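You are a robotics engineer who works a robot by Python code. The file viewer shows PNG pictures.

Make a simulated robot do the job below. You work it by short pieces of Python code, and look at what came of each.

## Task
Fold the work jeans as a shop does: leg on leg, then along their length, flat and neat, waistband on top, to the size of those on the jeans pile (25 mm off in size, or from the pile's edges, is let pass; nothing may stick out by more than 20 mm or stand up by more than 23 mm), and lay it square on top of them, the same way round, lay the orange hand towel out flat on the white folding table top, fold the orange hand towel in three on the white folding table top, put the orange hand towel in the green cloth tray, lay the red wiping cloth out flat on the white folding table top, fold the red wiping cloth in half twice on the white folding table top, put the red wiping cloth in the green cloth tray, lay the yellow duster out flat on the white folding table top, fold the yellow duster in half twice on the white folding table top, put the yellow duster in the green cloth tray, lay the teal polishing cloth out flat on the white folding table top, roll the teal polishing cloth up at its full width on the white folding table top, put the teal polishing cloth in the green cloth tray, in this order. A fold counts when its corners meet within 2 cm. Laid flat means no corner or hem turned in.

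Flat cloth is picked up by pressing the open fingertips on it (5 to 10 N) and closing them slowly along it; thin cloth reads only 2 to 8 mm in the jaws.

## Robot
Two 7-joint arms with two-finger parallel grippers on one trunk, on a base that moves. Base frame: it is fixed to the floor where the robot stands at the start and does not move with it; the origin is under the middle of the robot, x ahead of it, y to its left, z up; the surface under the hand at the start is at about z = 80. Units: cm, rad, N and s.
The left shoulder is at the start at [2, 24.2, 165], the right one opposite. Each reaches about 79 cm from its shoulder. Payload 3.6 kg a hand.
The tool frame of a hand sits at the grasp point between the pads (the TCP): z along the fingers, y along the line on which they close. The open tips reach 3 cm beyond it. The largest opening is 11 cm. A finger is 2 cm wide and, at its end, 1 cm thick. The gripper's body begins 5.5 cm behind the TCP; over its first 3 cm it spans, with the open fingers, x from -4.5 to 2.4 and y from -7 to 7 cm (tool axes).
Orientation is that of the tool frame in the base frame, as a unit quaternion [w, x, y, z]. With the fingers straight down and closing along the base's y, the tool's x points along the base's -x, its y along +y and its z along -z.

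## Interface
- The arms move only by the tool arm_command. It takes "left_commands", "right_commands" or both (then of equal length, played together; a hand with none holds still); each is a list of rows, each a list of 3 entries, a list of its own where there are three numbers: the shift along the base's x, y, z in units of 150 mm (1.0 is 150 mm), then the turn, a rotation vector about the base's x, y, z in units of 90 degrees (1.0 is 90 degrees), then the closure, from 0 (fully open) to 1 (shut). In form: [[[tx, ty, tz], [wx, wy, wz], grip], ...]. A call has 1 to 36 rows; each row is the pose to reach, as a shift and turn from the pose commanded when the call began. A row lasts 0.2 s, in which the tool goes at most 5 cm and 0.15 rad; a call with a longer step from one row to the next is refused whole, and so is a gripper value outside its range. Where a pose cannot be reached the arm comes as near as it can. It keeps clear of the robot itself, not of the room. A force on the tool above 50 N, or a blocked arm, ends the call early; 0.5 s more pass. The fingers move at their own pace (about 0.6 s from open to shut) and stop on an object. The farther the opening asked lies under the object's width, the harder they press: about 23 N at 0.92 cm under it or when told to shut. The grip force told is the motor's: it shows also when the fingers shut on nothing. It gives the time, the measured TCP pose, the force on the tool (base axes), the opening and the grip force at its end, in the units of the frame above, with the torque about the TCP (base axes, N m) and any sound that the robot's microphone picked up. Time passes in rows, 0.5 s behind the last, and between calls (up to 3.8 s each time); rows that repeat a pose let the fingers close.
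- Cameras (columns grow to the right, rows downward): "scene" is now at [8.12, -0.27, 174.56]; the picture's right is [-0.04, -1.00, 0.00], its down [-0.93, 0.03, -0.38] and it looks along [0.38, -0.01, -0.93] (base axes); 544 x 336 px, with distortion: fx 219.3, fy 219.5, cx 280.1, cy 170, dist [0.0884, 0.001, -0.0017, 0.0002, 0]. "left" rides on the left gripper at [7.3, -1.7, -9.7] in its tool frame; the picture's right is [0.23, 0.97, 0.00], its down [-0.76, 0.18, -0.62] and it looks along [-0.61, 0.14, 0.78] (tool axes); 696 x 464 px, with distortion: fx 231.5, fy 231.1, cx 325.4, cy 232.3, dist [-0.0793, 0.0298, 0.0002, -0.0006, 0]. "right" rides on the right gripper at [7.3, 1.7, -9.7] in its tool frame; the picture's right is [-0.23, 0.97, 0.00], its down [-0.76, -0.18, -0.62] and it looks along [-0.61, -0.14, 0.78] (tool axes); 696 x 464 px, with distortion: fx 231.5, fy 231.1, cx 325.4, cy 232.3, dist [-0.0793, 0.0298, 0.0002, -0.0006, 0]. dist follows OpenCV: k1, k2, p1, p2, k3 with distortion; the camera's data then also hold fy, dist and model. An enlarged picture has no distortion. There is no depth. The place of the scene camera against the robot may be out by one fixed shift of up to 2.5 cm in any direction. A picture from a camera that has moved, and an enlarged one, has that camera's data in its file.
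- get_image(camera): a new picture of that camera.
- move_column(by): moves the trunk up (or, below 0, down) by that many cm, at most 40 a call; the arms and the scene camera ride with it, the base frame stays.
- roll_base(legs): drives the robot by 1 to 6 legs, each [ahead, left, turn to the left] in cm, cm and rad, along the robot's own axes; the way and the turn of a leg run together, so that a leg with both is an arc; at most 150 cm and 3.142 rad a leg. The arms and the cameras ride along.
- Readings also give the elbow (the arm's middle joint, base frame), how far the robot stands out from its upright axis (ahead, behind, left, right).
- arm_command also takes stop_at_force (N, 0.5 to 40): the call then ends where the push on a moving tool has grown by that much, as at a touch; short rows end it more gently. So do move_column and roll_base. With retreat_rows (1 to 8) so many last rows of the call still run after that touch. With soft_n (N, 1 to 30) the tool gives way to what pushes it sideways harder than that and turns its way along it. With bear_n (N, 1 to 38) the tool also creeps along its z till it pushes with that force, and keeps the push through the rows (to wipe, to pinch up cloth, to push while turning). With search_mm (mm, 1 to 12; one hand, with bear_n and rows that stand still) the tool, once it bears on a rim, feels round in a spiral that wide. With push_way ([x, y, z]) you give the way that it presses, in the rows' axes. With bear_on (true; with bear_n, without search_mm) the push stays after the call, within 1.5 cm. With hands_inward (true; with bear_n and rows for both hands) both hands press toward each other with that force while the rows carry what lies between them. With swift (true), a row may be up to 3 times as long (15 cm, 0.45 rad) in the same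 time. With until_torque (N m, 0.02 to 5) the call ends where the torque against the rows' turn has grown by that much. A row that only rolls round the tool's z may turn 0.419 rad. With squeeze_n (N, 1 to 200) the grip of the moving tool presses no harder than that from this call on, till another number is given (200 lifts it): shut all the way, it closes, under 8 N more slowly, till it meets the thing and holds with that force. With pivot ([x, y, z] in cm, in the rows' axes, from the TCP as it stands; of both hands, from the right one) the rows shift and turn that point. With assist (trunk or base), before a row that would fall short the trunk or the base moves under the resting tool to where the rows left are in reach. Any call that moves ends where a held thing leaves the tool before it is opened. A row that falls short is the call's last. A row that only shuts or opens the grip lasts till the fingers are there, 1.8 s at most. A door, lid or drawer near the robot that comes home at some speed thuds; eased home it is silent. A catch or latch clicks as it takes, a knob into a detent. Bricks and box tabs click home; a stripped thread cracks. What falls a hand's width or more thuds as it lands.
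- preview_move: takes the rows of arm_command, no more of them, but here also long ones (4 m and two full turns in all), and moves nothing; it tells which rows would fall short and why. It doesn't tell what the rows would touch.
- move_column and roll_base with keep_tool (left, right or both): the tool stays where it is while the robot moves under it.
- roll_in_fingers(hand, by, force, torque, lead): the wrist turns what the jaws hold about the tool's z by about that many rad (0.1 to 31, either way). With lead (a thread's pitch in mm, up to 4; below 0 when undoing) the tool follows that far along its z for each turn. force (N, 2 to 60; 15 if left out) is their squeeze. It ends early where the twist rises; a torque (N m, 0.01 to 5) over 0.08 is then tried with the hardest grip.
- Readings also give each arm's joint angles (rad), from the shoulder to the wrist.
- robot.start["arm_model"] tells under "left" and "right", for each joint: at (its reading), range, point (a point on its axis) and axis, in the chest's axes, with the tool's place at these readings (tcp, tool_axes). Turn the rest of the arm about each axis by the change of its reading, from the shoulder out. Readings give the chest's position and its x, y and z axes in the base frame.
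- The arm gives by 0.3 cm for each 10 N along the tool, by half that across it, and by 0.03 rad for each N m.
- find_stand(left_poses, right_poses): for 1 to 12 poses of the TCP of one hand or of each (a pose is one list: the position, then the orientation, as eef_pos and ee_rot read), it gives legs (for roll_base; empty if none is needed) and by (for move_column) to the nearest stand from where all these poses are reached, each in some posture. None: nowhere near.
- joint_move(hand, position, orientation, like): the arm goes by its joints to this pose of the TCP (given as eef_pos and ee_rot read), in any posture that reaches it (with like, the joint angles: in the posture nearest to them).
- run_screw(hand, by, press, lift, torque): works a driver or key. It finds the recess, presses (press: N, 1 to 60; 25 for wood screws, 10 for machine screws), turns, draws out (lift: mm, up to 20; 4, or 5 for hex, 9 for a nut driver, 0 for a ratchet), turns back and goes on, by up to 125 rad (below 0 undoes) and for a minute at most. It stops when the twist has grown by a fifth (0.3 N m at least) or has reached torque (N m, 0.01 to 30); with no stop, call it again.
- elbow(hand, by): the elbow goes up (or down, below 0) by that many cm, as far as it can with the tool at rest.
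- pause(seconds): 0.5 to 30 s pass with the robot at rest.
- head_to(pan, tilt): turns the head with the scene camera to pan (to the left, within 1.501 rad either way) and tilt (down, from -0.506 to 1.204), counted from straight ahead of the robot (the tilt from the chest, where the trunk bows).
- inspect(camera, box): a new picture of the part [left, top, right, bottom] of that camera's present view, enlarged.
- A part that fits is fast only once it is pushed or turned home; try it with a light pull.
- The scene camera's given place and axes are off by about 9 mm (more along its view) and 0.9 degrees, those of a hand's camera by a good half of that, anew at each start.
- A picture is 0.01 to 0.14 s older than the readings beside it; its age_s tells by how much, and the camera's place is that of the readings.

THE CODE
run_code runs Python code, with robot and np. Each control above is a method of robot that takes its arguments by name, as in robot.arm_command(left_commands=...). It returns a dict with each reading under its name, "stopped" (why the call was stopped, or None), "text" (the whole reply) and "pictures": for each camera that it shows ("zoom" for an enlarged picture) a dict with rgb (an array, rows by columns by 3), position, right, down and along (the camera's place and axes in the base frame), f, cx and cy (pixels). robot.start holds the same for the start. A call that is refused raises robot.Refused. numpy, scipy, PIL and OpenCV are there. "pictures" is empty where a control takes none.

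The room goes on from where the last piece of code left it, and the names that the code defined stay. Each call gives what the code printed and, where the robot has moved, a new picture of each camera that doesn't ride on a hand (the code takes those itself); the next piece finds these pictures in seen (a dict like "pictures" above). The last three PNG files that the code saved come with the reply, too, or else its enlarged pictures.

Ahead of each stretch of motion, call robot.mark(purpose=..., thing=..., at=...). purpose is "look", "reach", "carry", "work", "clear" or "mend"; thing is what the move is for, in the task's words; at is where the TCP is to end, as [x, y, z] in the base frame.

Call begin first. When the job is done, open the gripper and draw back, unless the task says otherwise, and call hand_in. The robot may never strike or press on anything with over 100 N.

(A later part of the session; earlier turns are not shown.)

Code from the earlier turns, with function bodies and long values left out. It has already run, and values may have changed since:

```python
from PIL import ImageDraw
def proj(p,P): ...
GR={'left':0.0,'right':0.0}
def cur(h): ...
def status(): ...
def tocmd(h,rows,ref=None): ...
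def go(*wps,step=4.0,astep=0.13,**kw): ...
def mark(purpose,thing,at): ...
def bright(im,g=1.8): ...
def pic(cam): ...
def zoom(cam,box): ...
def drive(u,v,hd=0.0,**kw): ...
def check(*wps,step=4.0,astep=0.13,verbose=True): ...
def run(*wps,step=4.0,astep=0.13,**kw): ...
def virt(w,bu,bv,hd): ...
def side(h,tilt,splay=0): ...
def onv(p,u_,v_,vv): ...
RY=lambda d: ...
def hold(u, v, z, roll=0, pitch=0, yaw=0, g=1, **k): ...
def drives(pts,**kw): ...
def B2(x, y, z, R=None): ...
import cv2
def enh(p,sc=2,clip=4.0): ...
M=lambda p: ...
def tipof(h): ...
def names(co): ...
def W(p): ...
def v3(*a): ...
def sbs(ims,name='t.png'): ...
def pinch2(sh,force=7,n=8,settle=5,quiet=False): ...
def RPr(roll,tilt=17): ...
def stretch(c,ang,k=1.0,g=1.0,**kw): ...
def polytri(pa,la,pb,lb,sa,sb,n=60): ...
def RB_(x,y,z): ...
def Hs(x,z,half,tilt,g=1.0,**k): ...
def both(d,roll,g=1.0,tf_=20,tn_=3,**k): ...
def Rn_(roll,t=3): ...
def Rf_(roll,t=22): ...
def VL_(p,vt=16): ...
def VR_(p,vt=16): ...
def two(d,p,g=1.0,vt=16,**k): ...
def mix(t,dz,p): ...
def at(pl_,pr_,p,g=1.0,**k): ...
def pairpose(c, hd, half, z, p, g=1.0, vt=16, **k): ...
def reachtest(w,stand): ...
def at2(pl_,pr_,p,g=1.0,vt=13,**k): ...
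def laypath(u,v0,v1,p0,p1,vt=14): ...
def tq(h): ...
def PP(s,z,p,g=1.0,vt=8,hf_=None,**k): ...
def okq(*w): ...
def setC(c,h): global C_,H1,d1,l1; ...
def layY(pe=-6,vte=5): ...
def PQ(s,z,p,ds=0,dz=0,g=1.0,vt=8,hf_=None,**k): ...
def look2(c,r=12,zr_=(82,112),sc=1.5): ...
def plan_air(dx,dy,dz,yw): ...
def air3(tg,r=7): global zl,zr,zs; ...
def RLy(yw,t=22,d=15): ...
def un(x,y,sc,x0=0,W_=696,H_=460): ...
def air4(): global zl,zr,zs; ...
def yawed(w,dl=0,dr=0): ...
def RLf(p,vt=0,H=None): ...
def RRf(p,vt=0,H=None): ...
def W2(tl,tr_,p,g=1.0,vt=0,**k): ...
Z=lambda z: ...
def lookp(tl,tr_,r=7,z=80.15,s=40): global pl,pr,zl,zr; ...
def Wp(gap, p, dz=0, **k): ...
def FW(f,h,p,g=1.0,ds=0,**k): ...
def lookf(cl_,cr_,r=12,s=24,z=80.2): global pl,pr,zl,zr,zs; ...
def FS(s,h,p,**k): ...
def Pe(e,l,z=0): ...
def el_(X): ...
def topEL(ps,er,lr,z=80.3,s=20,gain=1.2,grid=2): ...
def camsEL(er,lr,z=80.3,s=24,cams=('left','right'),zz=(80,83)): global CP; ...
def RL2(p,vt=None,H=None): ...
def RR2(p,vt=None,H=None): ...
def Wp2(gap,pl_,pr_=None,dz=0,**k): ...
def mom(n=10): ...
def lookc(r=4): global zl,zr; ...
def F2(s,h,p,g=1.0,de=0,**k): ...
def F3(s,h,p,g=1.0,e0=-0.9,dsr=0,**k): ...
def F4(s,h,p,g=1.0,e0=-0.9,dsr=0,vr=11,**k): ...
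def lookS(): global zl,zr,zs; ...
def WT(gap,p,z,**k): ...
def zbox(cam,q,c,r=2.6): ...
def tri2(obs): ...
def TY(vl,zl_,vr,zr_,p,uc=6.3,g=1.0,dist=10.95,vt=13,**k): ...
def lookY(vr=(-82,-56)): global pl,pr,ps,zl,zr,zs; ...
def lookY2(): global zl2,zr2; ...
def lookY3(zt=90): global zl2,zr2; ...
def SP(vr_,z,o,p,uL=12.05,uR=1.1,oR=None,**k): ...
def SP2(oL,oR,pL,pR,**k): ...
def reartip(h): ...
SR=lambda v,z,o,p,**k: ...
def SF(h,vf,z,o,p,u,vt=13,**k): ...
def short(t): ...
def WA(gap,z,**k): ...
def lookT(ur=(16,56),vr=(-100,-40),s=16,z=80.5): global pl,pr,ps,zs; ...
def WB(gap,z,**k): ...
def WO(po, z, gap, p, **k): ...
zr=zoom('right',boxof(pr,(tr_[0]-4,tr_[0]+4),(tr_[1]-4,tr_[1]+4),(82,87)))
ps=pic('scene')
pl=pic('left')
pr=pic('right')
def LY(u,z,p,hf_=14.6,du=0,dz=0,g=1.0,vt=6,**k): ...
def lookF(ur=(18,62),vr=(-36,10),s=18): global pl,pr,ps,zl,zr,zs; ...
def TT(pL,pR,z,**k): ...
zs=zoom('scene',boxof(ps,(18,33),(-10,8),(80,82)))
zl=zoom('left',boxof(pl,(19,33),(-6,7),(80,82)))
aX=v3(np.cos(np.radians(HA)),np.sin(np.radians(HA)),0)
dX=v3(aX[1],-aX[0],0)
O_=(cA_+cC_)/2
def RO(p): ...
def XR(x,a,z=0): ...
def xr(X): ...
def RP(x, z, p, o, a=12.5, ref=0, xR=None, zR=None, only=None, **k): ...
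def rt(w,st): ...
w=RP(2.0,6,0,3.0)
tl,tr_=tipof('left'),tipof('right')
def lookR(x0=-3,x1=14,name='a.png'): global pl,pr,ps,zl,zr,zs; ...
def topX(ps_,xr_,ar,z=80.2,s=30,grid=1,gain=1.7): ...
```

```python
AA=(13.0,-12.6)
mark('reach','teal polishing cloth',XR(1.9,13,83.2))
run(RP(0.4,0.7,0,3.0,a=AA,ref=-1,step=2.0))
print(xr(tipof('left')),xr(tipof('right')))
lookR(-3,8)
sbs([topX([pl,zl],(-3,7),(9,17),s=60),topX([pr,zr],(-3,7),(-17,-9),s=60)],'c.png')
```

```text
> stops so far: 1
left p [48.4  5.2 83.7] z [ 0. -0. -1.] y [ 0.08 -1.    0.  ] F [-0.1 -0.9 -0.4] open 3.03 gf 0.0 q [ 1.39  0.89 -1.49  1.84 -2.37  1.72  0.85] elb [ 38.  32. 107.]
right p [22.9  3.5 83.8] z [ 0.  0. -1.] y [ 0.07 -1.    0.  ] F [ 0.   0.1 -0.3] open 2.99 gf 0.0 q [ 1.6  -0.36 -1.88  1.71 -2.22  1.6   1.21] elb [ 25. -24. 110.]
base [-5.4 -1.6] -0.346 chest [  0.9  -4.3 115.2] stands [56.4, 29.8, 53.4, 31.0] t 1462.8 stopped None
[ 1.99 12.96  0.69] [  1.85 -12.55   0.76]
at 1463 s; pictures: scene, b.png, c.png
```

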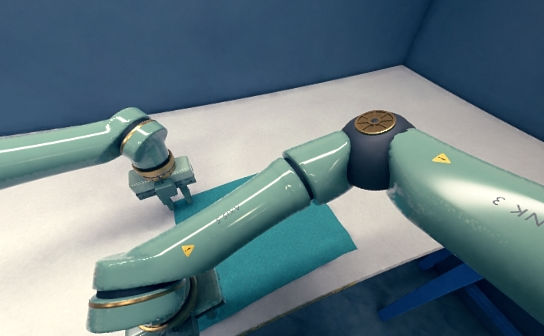

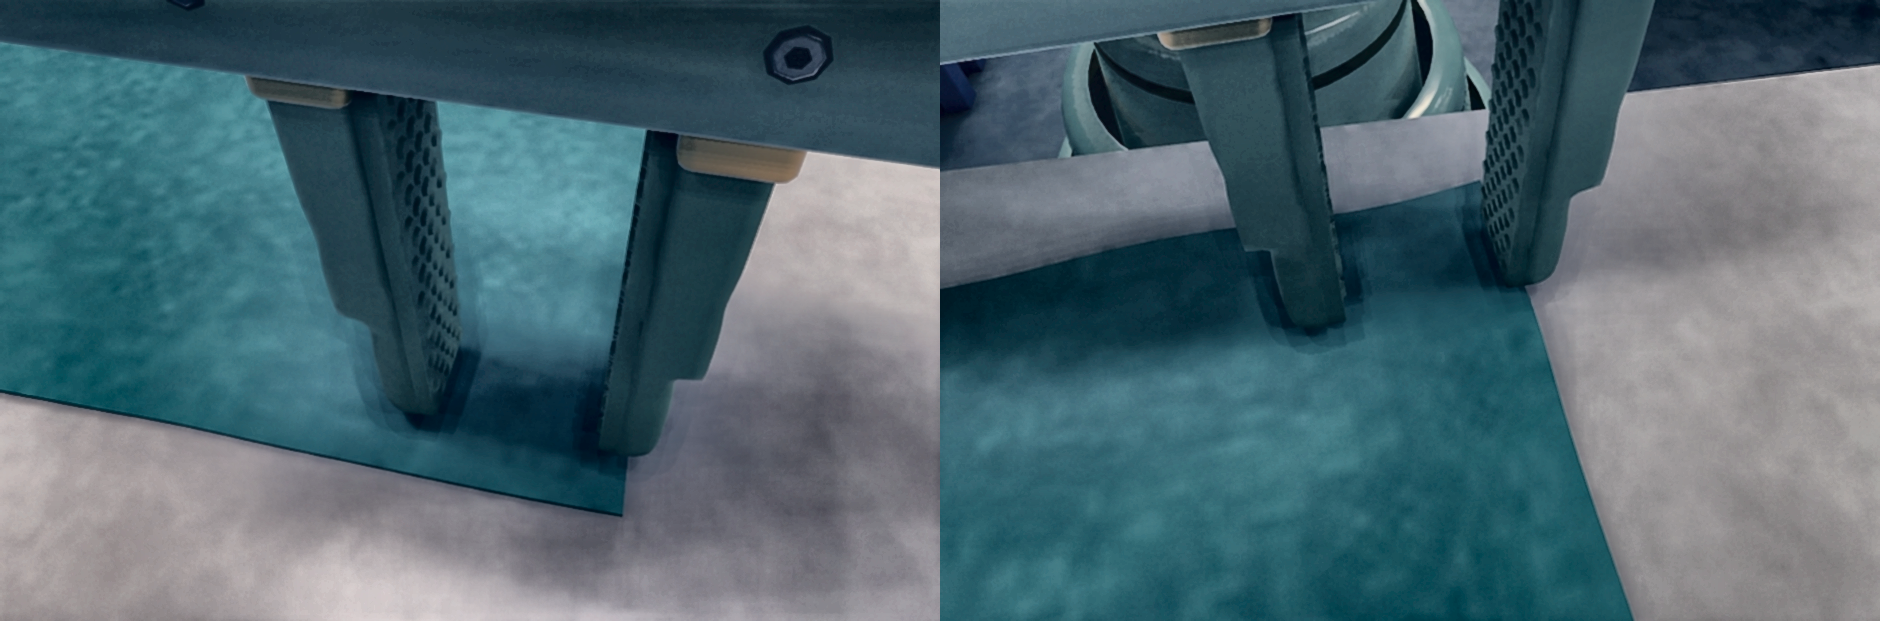

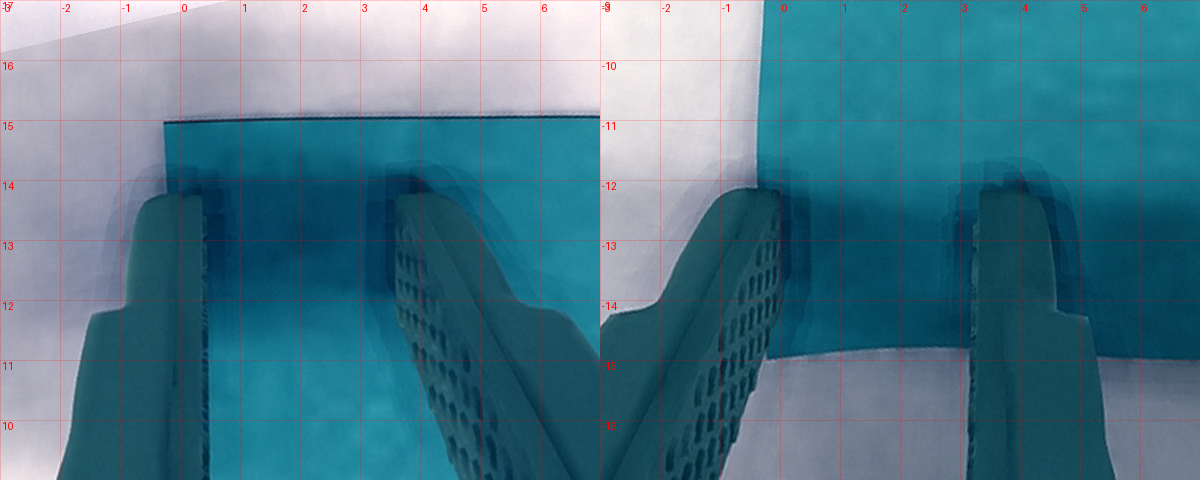

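```python
mark('work','teal polishing cloth',XR(3.3,13,83.2))
sl,sr=cur('left'),cur('right')
w1=dict(left=(sl[0],sl[1],GR['left']),right=(sr[0]+0.2*dX,sr[1],GR['right']),n=5)
w2=dict(left=(sl[0]+1.35*dX,sl[1],1.0),right=(sr[0]+1.55*dX,sr[1],1.0),n=8)
w3=dict(w2,n=1)
r=go(w1,w2,w3,bear_n=7)
print(xr(tipof('left')),xr(tipof('right')))
lookR(-2,9)
```

```text
> stops so far: 1
left p [48.5  3.8 83.2] z [ 0.01  0.   -1.  ] y [ 0.08 -1.   -0.  ] F [-1.   1.   8.6] open 1.06 gf 22.0 q [ 1.38  0.85 -1.49  1.8  -2.39  1.72  0.87] elb [ 39.  31. 107.]
right p [23.   2.1 83.2] z [ 0. -0. -1.] y [ 0.07 -1.    0.  ] F [0.5 1.4 9.4] open 1.13 gf 22.9 q [ 1.6  -0.31 -1.89  1.75 -2.24  1.58  1.22] elb [ 25. -26. 109.]
base [-5.4 -1.6] -0.346 chest [  1.   -4.2 115.2] stands [56.8, 29.8, 52.4, 30.9] t 1466.0 stopped None
[ 3.37 12.96  0.19] [  3.21 -12.58   0.18]
at 1466 s; pictures: scene, b.png, c.png
```

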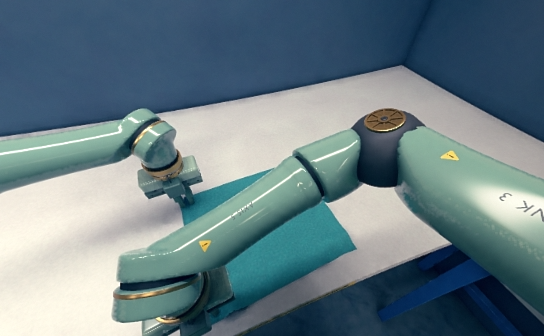

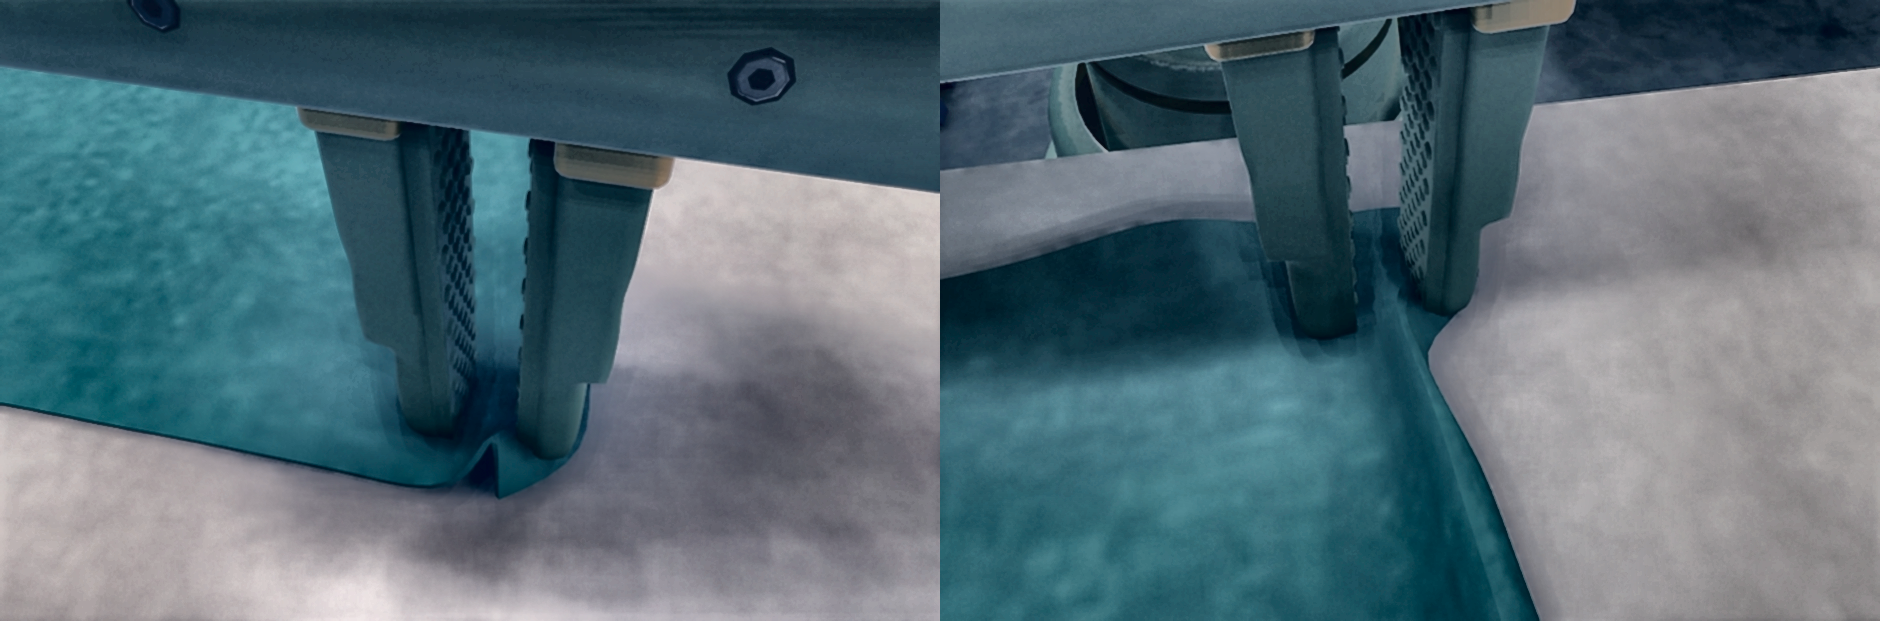

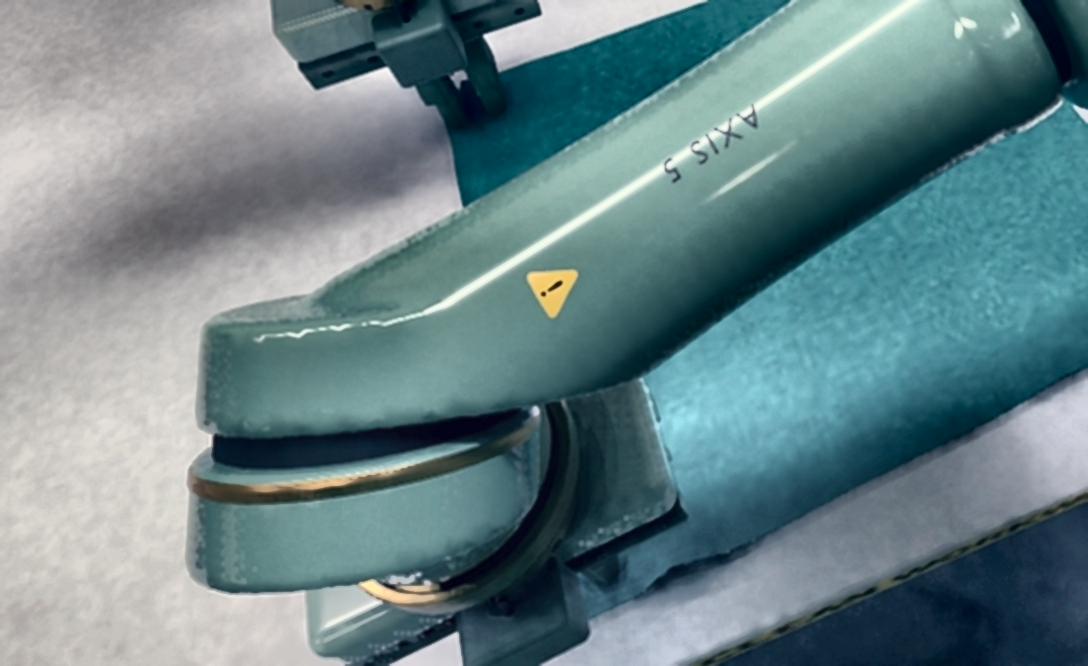

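```python
sl,sr=cur('left'),cur('right')
r=go(dict(left=(sl[0],sl[1],1.0),right=(sr[0],sr[1],1.0),n=4),bear_n=2.5)
print(xr(tipof('left')),xr(tipof('right')))
lookR(-2,9)
```

```text
> stops so far: 1
left p [48.5  3.8 83.2] z [ 0. -0. -1.] y [ 0.08 -1.    0.  ] F [-1.3 -0.3  1.9] open 1.05 gf 21.6 q [ 1.39  0.85 -1.49  1.81 -2.39  1.73  0.87] elb [ 39.  31. 107.]
right p [23.   2.1 83.2] z [-0. -0. -1.] y [ 0.07 -1.    0.  ] F [1.5 0.7 1.1] open 1.12 gf 22.8 q [ 1.6  -0.31 -1.89  1.75 -2.24  1.59  1.22] elb [ 26. -26. 110.]
base [-5.4 -1.6] -0.346 chest [  1.1  -4.2 115.2] stands [56.9, 29.8, 52.4, 30.9] t 1467.1 stopped None
[ 3.37 13.01  0.21] [  3.26 -12.59   0.22]
at 1467 s; pictures: scene, b.png, c.png
```

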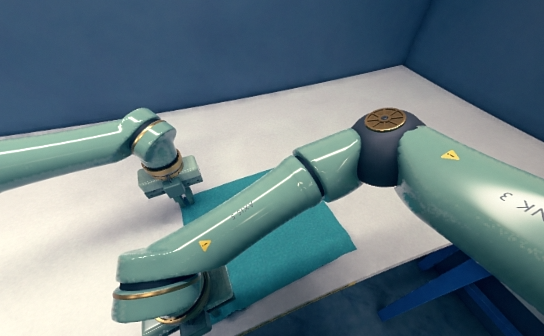

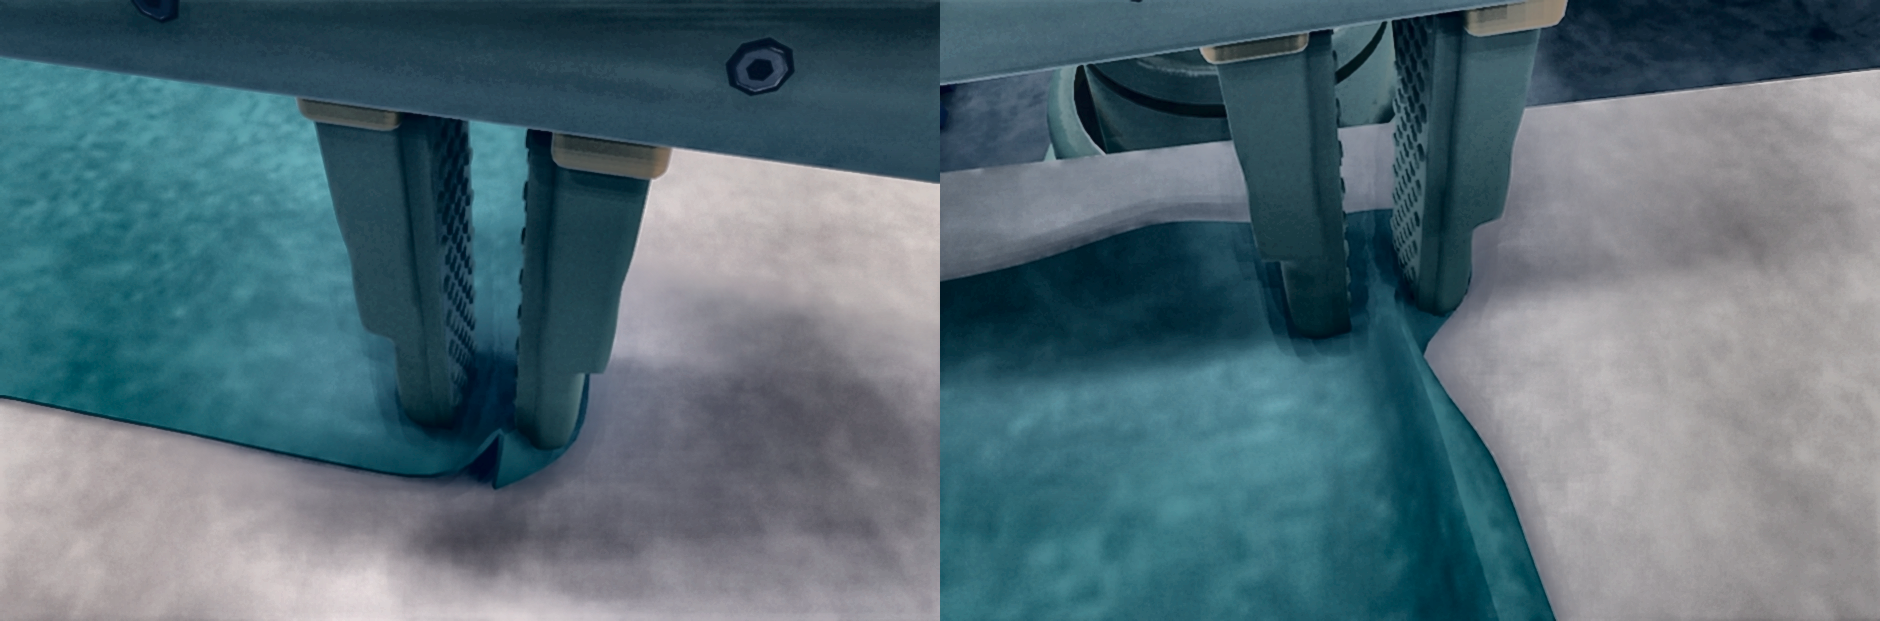

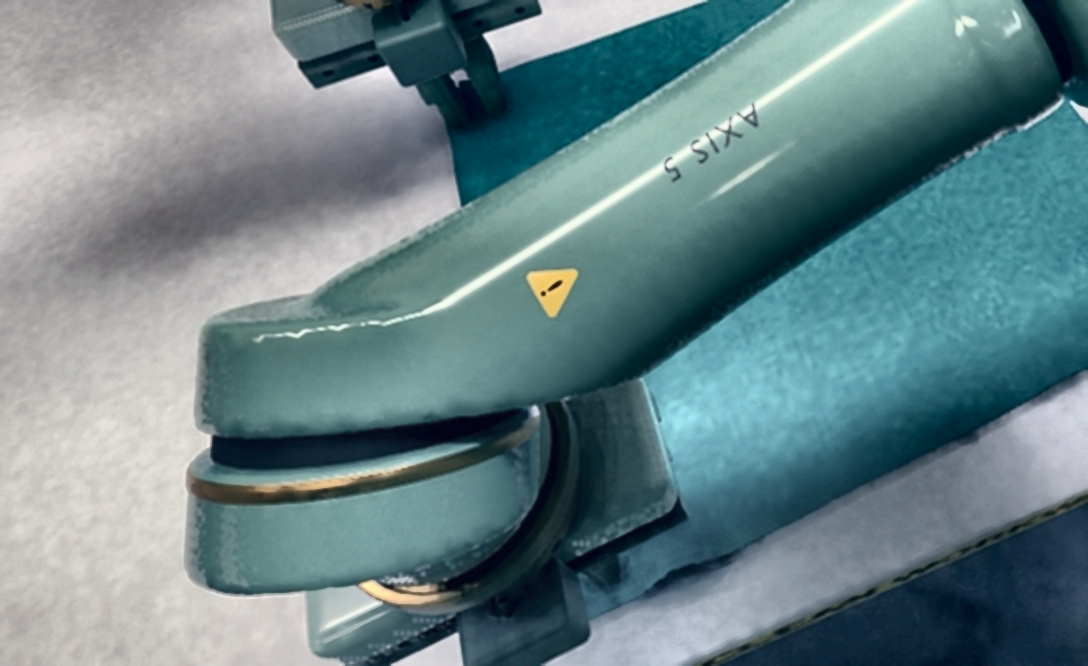

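```python
mark('work','teal polishing cloth',XR(5.4,13,86))
run(RP(3.5,1.5,4,0,a=AA,n=2),RP(4.6,3.2,14,0,a=(13.1,-12.7),n=3))
print(xr(tipof('left')),xr(tipof('right')))
lookR(-1,11)
```

```text
> stops so far: 1
left p [48.7  2.1 85.9] z [-0.02  0.24 -0.97] y [ 0.07 -0.97 -0.24] F [-1.2  0.3 -0.2] open 0.26 gf 3.5 q [ 1.57  0.66 -1.65  1.68 -2.43  2.01  0.79] elb [ 41.  25. 110.]
right p [23.  -0.2 86. ] z [-0.01  0.25 -0.97] y [ 0.07 -0.97 -0.25] F [ 2.  -0.   0.6] open 0.26 gf 5.2 q [ 1.56 -0.06 -1.79  1.97 -2.27  1.44  1.24] elb [ 24. -34. 108.]
base [-5.4 -1.6] -0.346 chest [  1.1  -4.1 115.2] stands [59.1, 29.8, 47.8, 29.8] t 1468.6 stopped None
[ 4.44 13.08  3.  ] [  4.75 -12.69   3.08]
at 1469 s; pictures: scene, b.png, c.png
```

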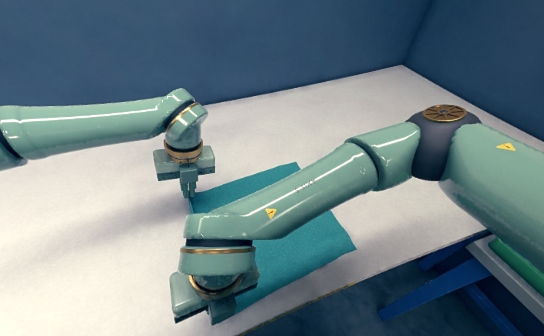

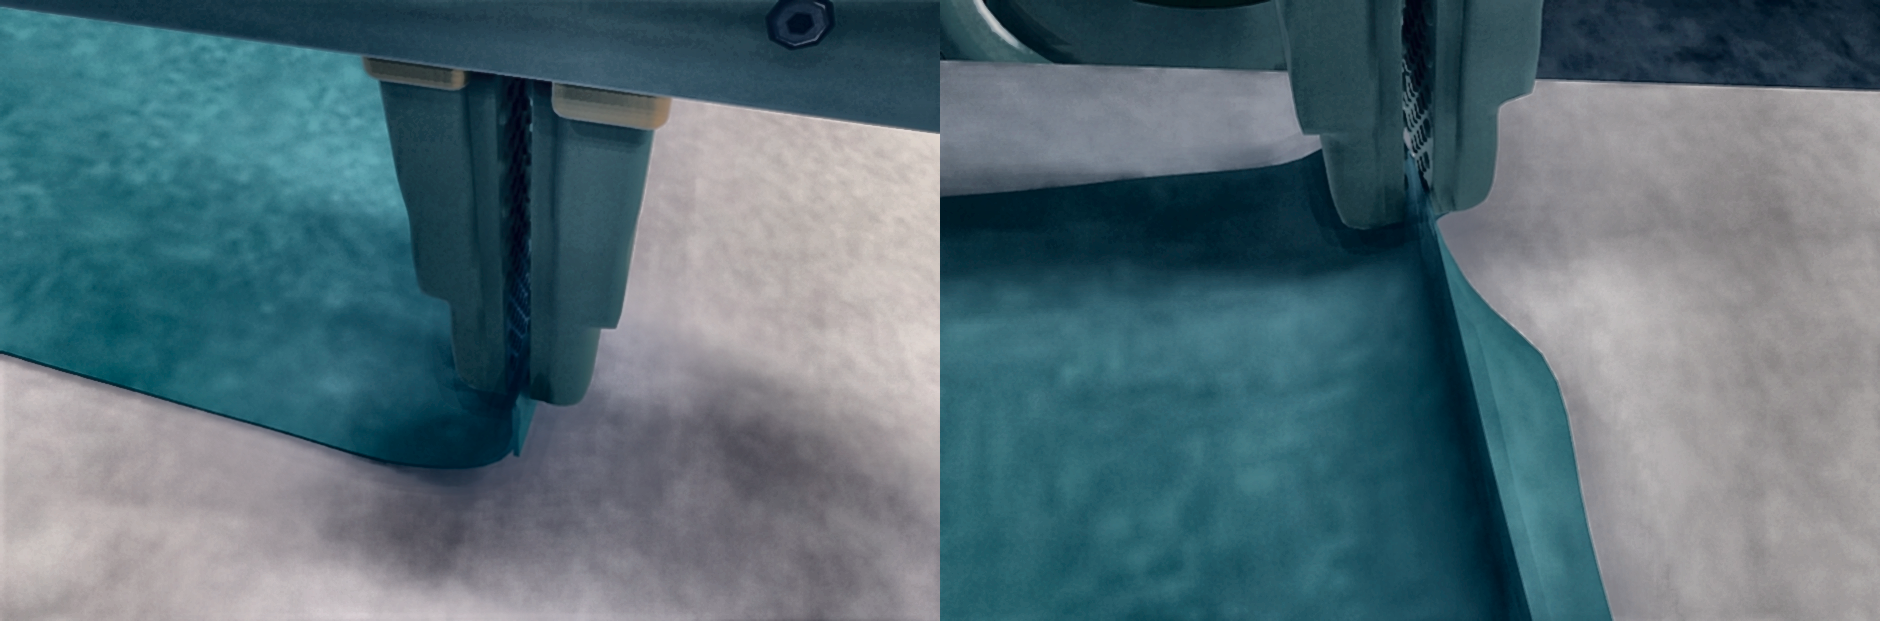

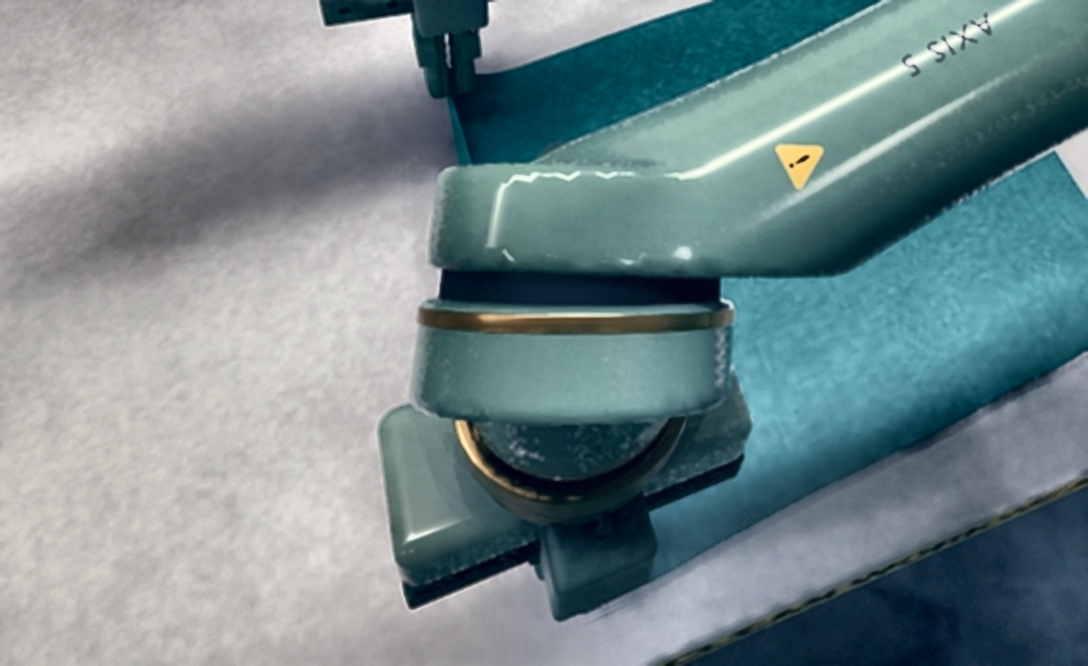

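```python
pl=pic('left'); pr=pic('right')
sbs([enh(pl,1.4,2).rotate(180),enh(pr,1.4,2).rotate(180)],'b.png')
def bxX(p,xr_,ar,zz=(80,84)):
    P=np.array([XR(x,a,z) for x in np.linspace(*xr_,4) for a in np.linspace(*ar,4) for z in zz]); uv=proj(p,P); uv=uv[uv[:,0]>-5000]; H,Wd=p['rgb'].shape[:2]
    return [max(0,uv[:,0].min()),max(0,uv[:,1].min()),min(Wd,uv[:,0].max()),min(H,uv[:,1].max())]
z2=zoom('right',bxX(pr,(-1,10),(-14,2)))
enh(z2,2,3).rotate(180).save('c.png')
```

```text
at 1469 s; pictures: b.png, c.png
```

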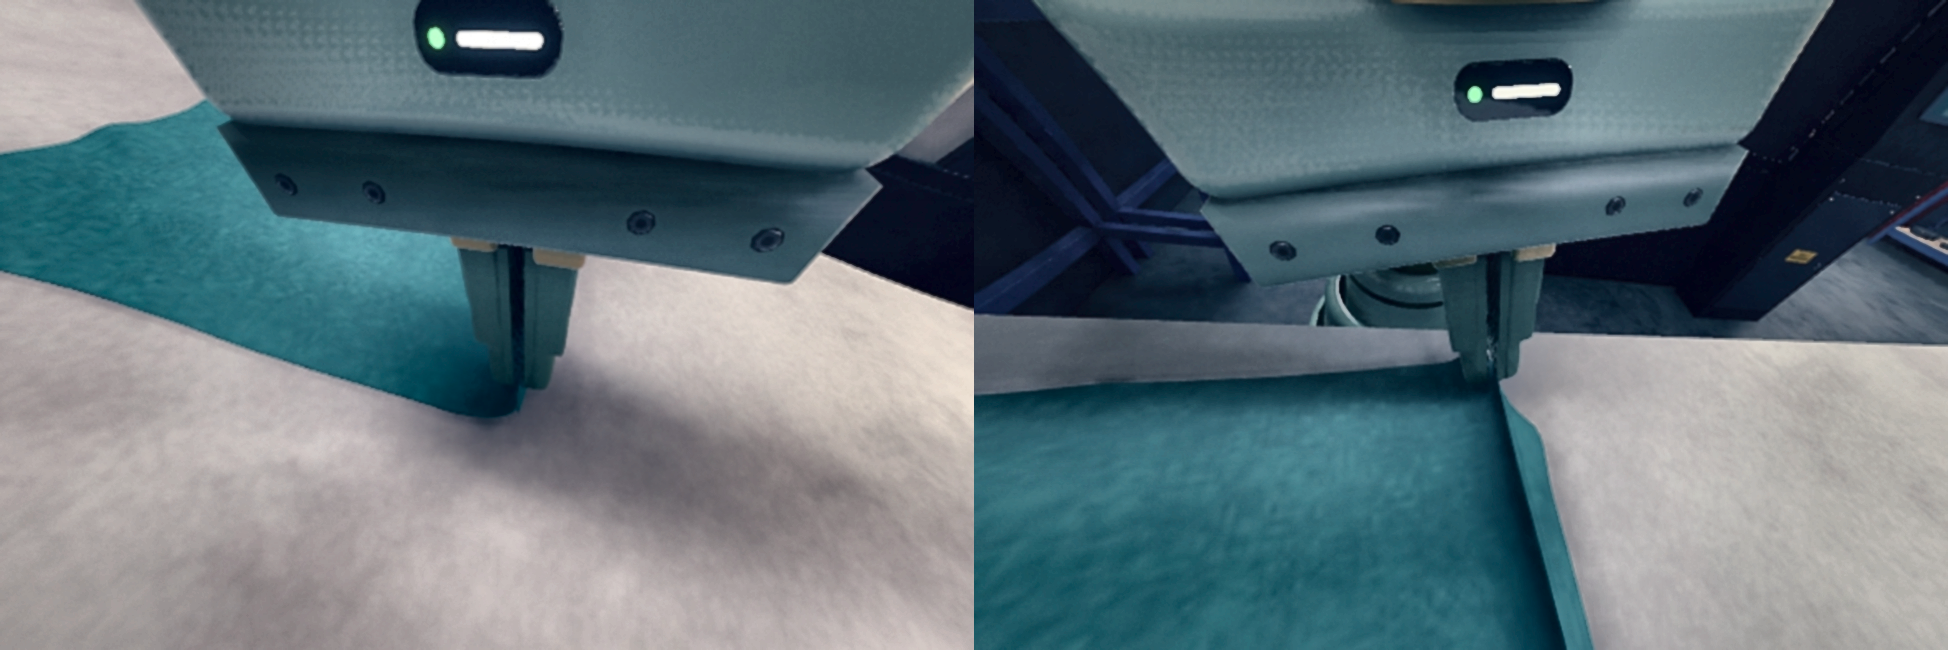

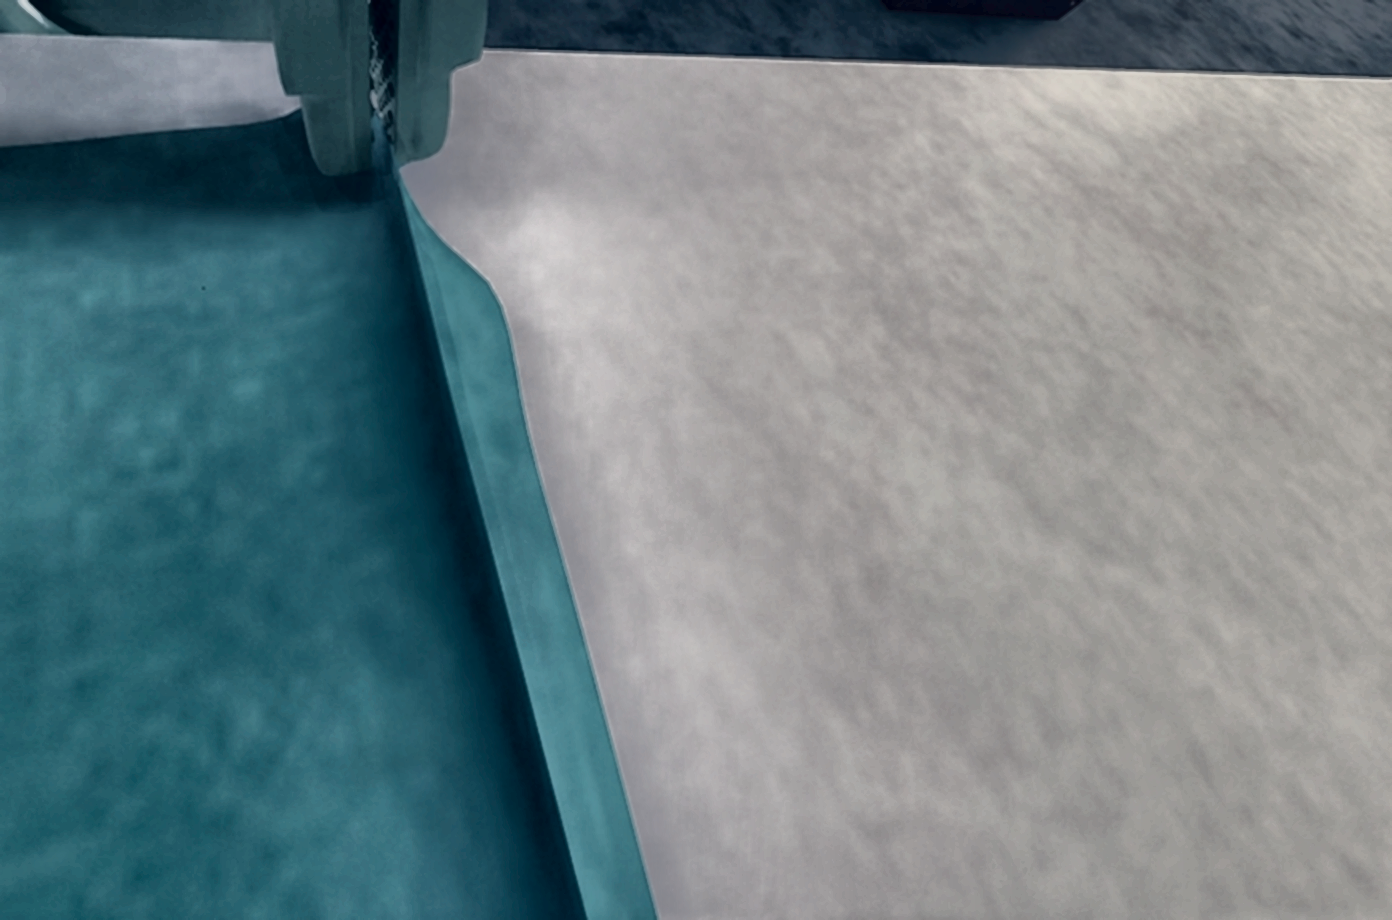

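```python
mark('work','teal polishing cloth',XR(9.6,13,83.5))
run(RP(6.2,2.7,30,0,a=(13.0,-12.6),n=3),RP(7.5,1.5,44,0,a=(12.9,-12.5),n=3))
print(xr(tipof('left')),xr(tipof('right')))
lookR(2,13)
```

```text
> stops so far: 1
left p [49.  -2.5 83.8] z [-0.05  0.69 -0.72] y [ 0.06 -0.72 -0.7 ] F [ 0.9 -0.5  0.6] open 0.26 gf 2.8 q [ 1.66  0.13 -2.05  1.1  -2.43  2.34  0.54] elb [ 40.   9. 110.]
right p [23.5 -4.3 83.7] z [-0.05  0.69 -0.72] y [ 0.05 -0.72 -0.69] F [-0.4  0.6 -0.4] open 0.26 gf 5.5 q [ 1.24  0.38 -1.68  2.05 -2.09  0.94  0.91] elb [ 16. -45. 100.]
base [-5.4 -1.6] -0.346 chest [  1.1  -4.2 115.2] stands [63.0, 29.8, 33.3, 38.8] t 1470.4 stopped None
[ 7.63 12.98  1.6 ] [  7.55 -12.53   1.55]
at 1470 s; pictures: scene, b.png, c.png
```

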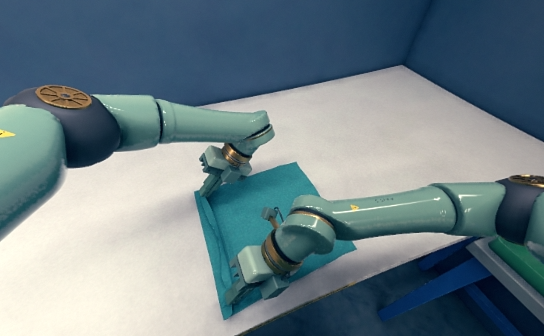

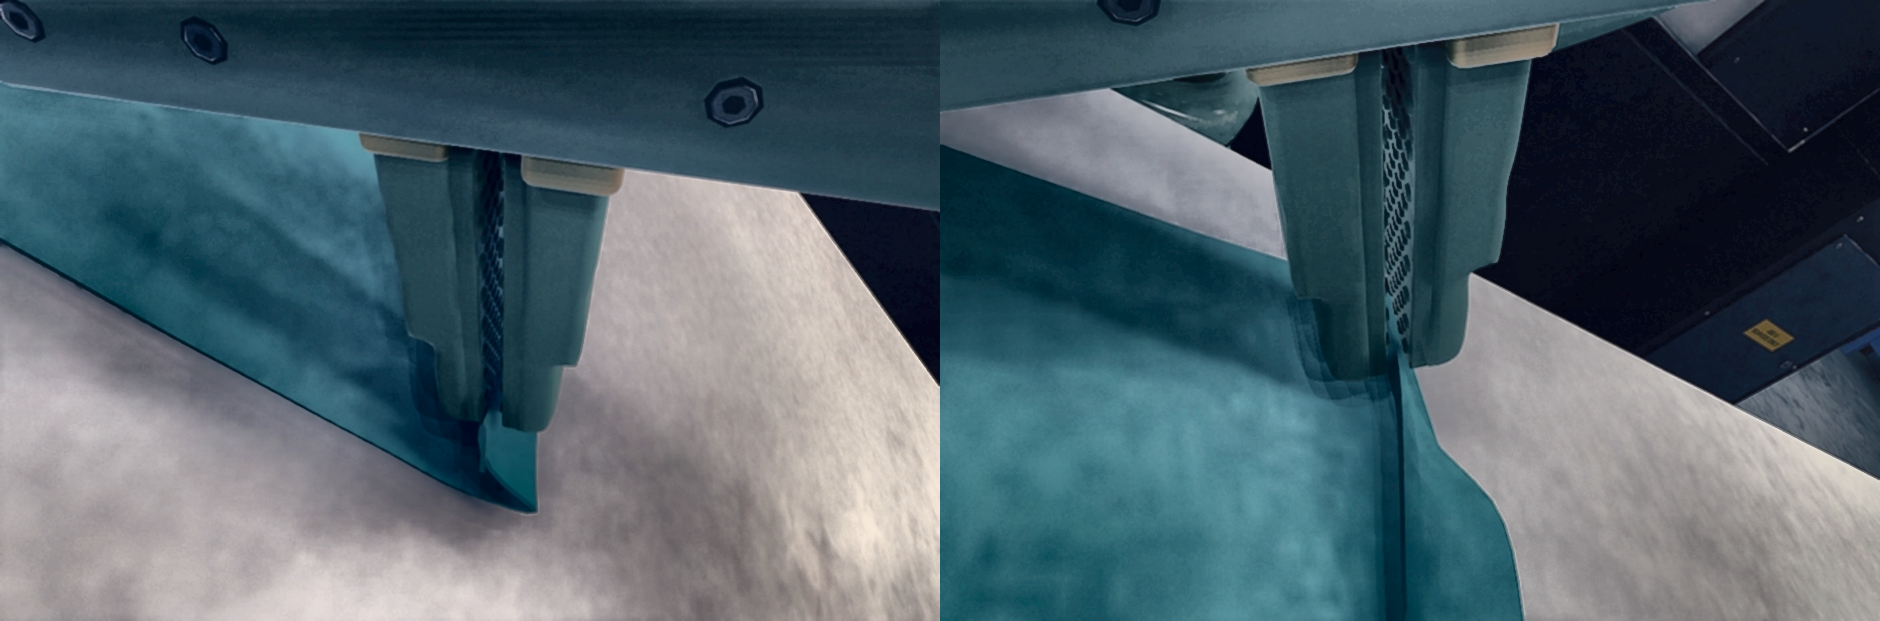

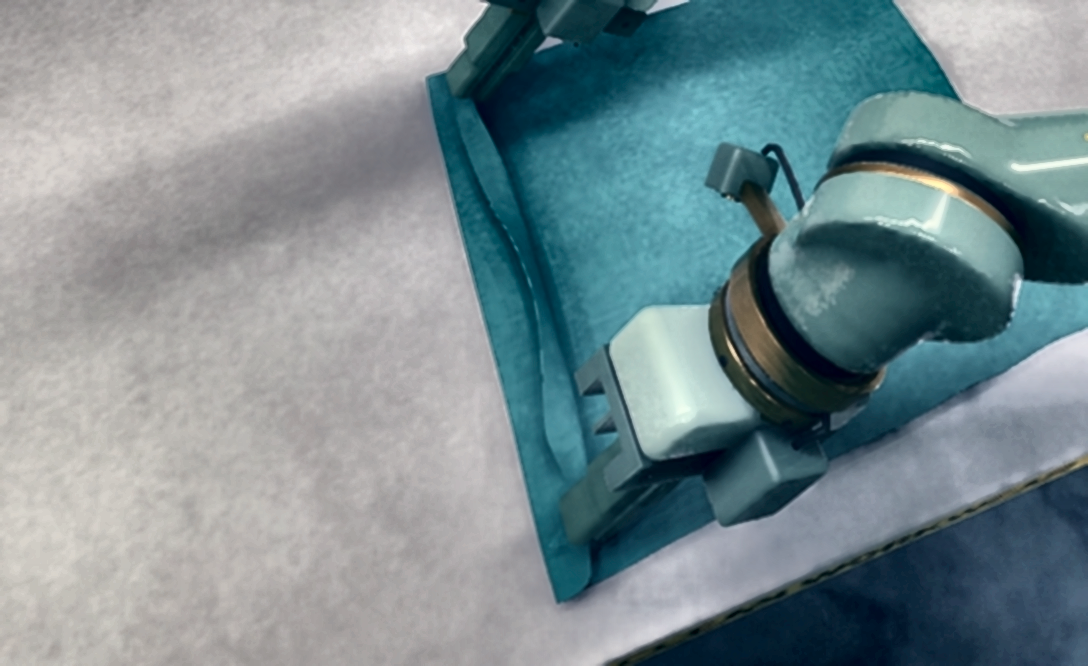

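```python
sbs([topX([pl,zl],(2,13),(9,17),z=80.5,s=50),topX([pr,zr],(2,13),(-17,-7),z=80.5,s=40)],'b.png')
topX([ps,zs],(0,16),(-17,17),z=80.5,s=26).save('c.png')
```

```text
at 1470 s; pictures: b.png, c.png
```

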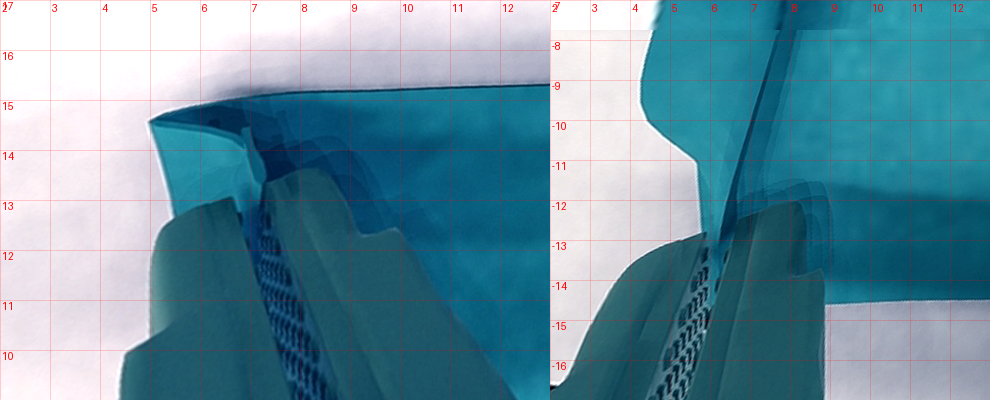

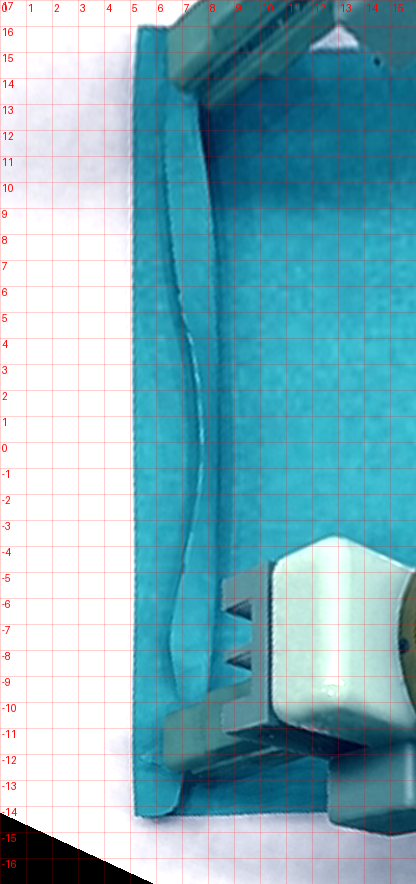

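```python
mark('clear','teal polishing cloth',XR(12.5,13,87.5))
A2=(12.9,-12.5)
run(RP(7.6,1.4,44,1.3,a=A2,ref=1,n=3),RP(9.0,2.0,42,1.3,a=A2,ref=1,n=2),RP(11.5,3.0,36,1.3,a=A2,ref=1,n=3),RP(12,4.8,26,2.0,a=A2,ref=1,n=2))
lookR(2,14)
topX([ps,zs],(0,16),(-17,17),z=80.5,s=26).save('a.png')
```

```text
> stops so far: 1
left p [49.  -5.2 88. ] z [-0.03  0.44 -0.9 ] y [ 0.06 -0.9  -0.44] F [ 0.   0.  -0.6] open 1.98 gf 0.0 q [ 1.69  0.3  -1.8   1.34 -2.4   2.21  0.69] elb [ 42.  13. 112.]
right p [23.8 -7.  87.9] z [-0.03  0.44 -0.9 ] y [ 0.07 -0.9  -0.44] F [-0.5 -0.4  0. ] open 1.98 gf 0.2 q [ 1.5   0.3  -1.7   2.15 -2.17  1.28  1.07] elb [ 20. -44. 107.]
base [-5.4 -1.6] -0.348 chest [  1.1  -4.2 115.2] stands [62.8, 29.8, 37.8, 36.9] t 1472.9 stopped None
at 1473 s; pictures: scene, b.png, c.png, a.png
```

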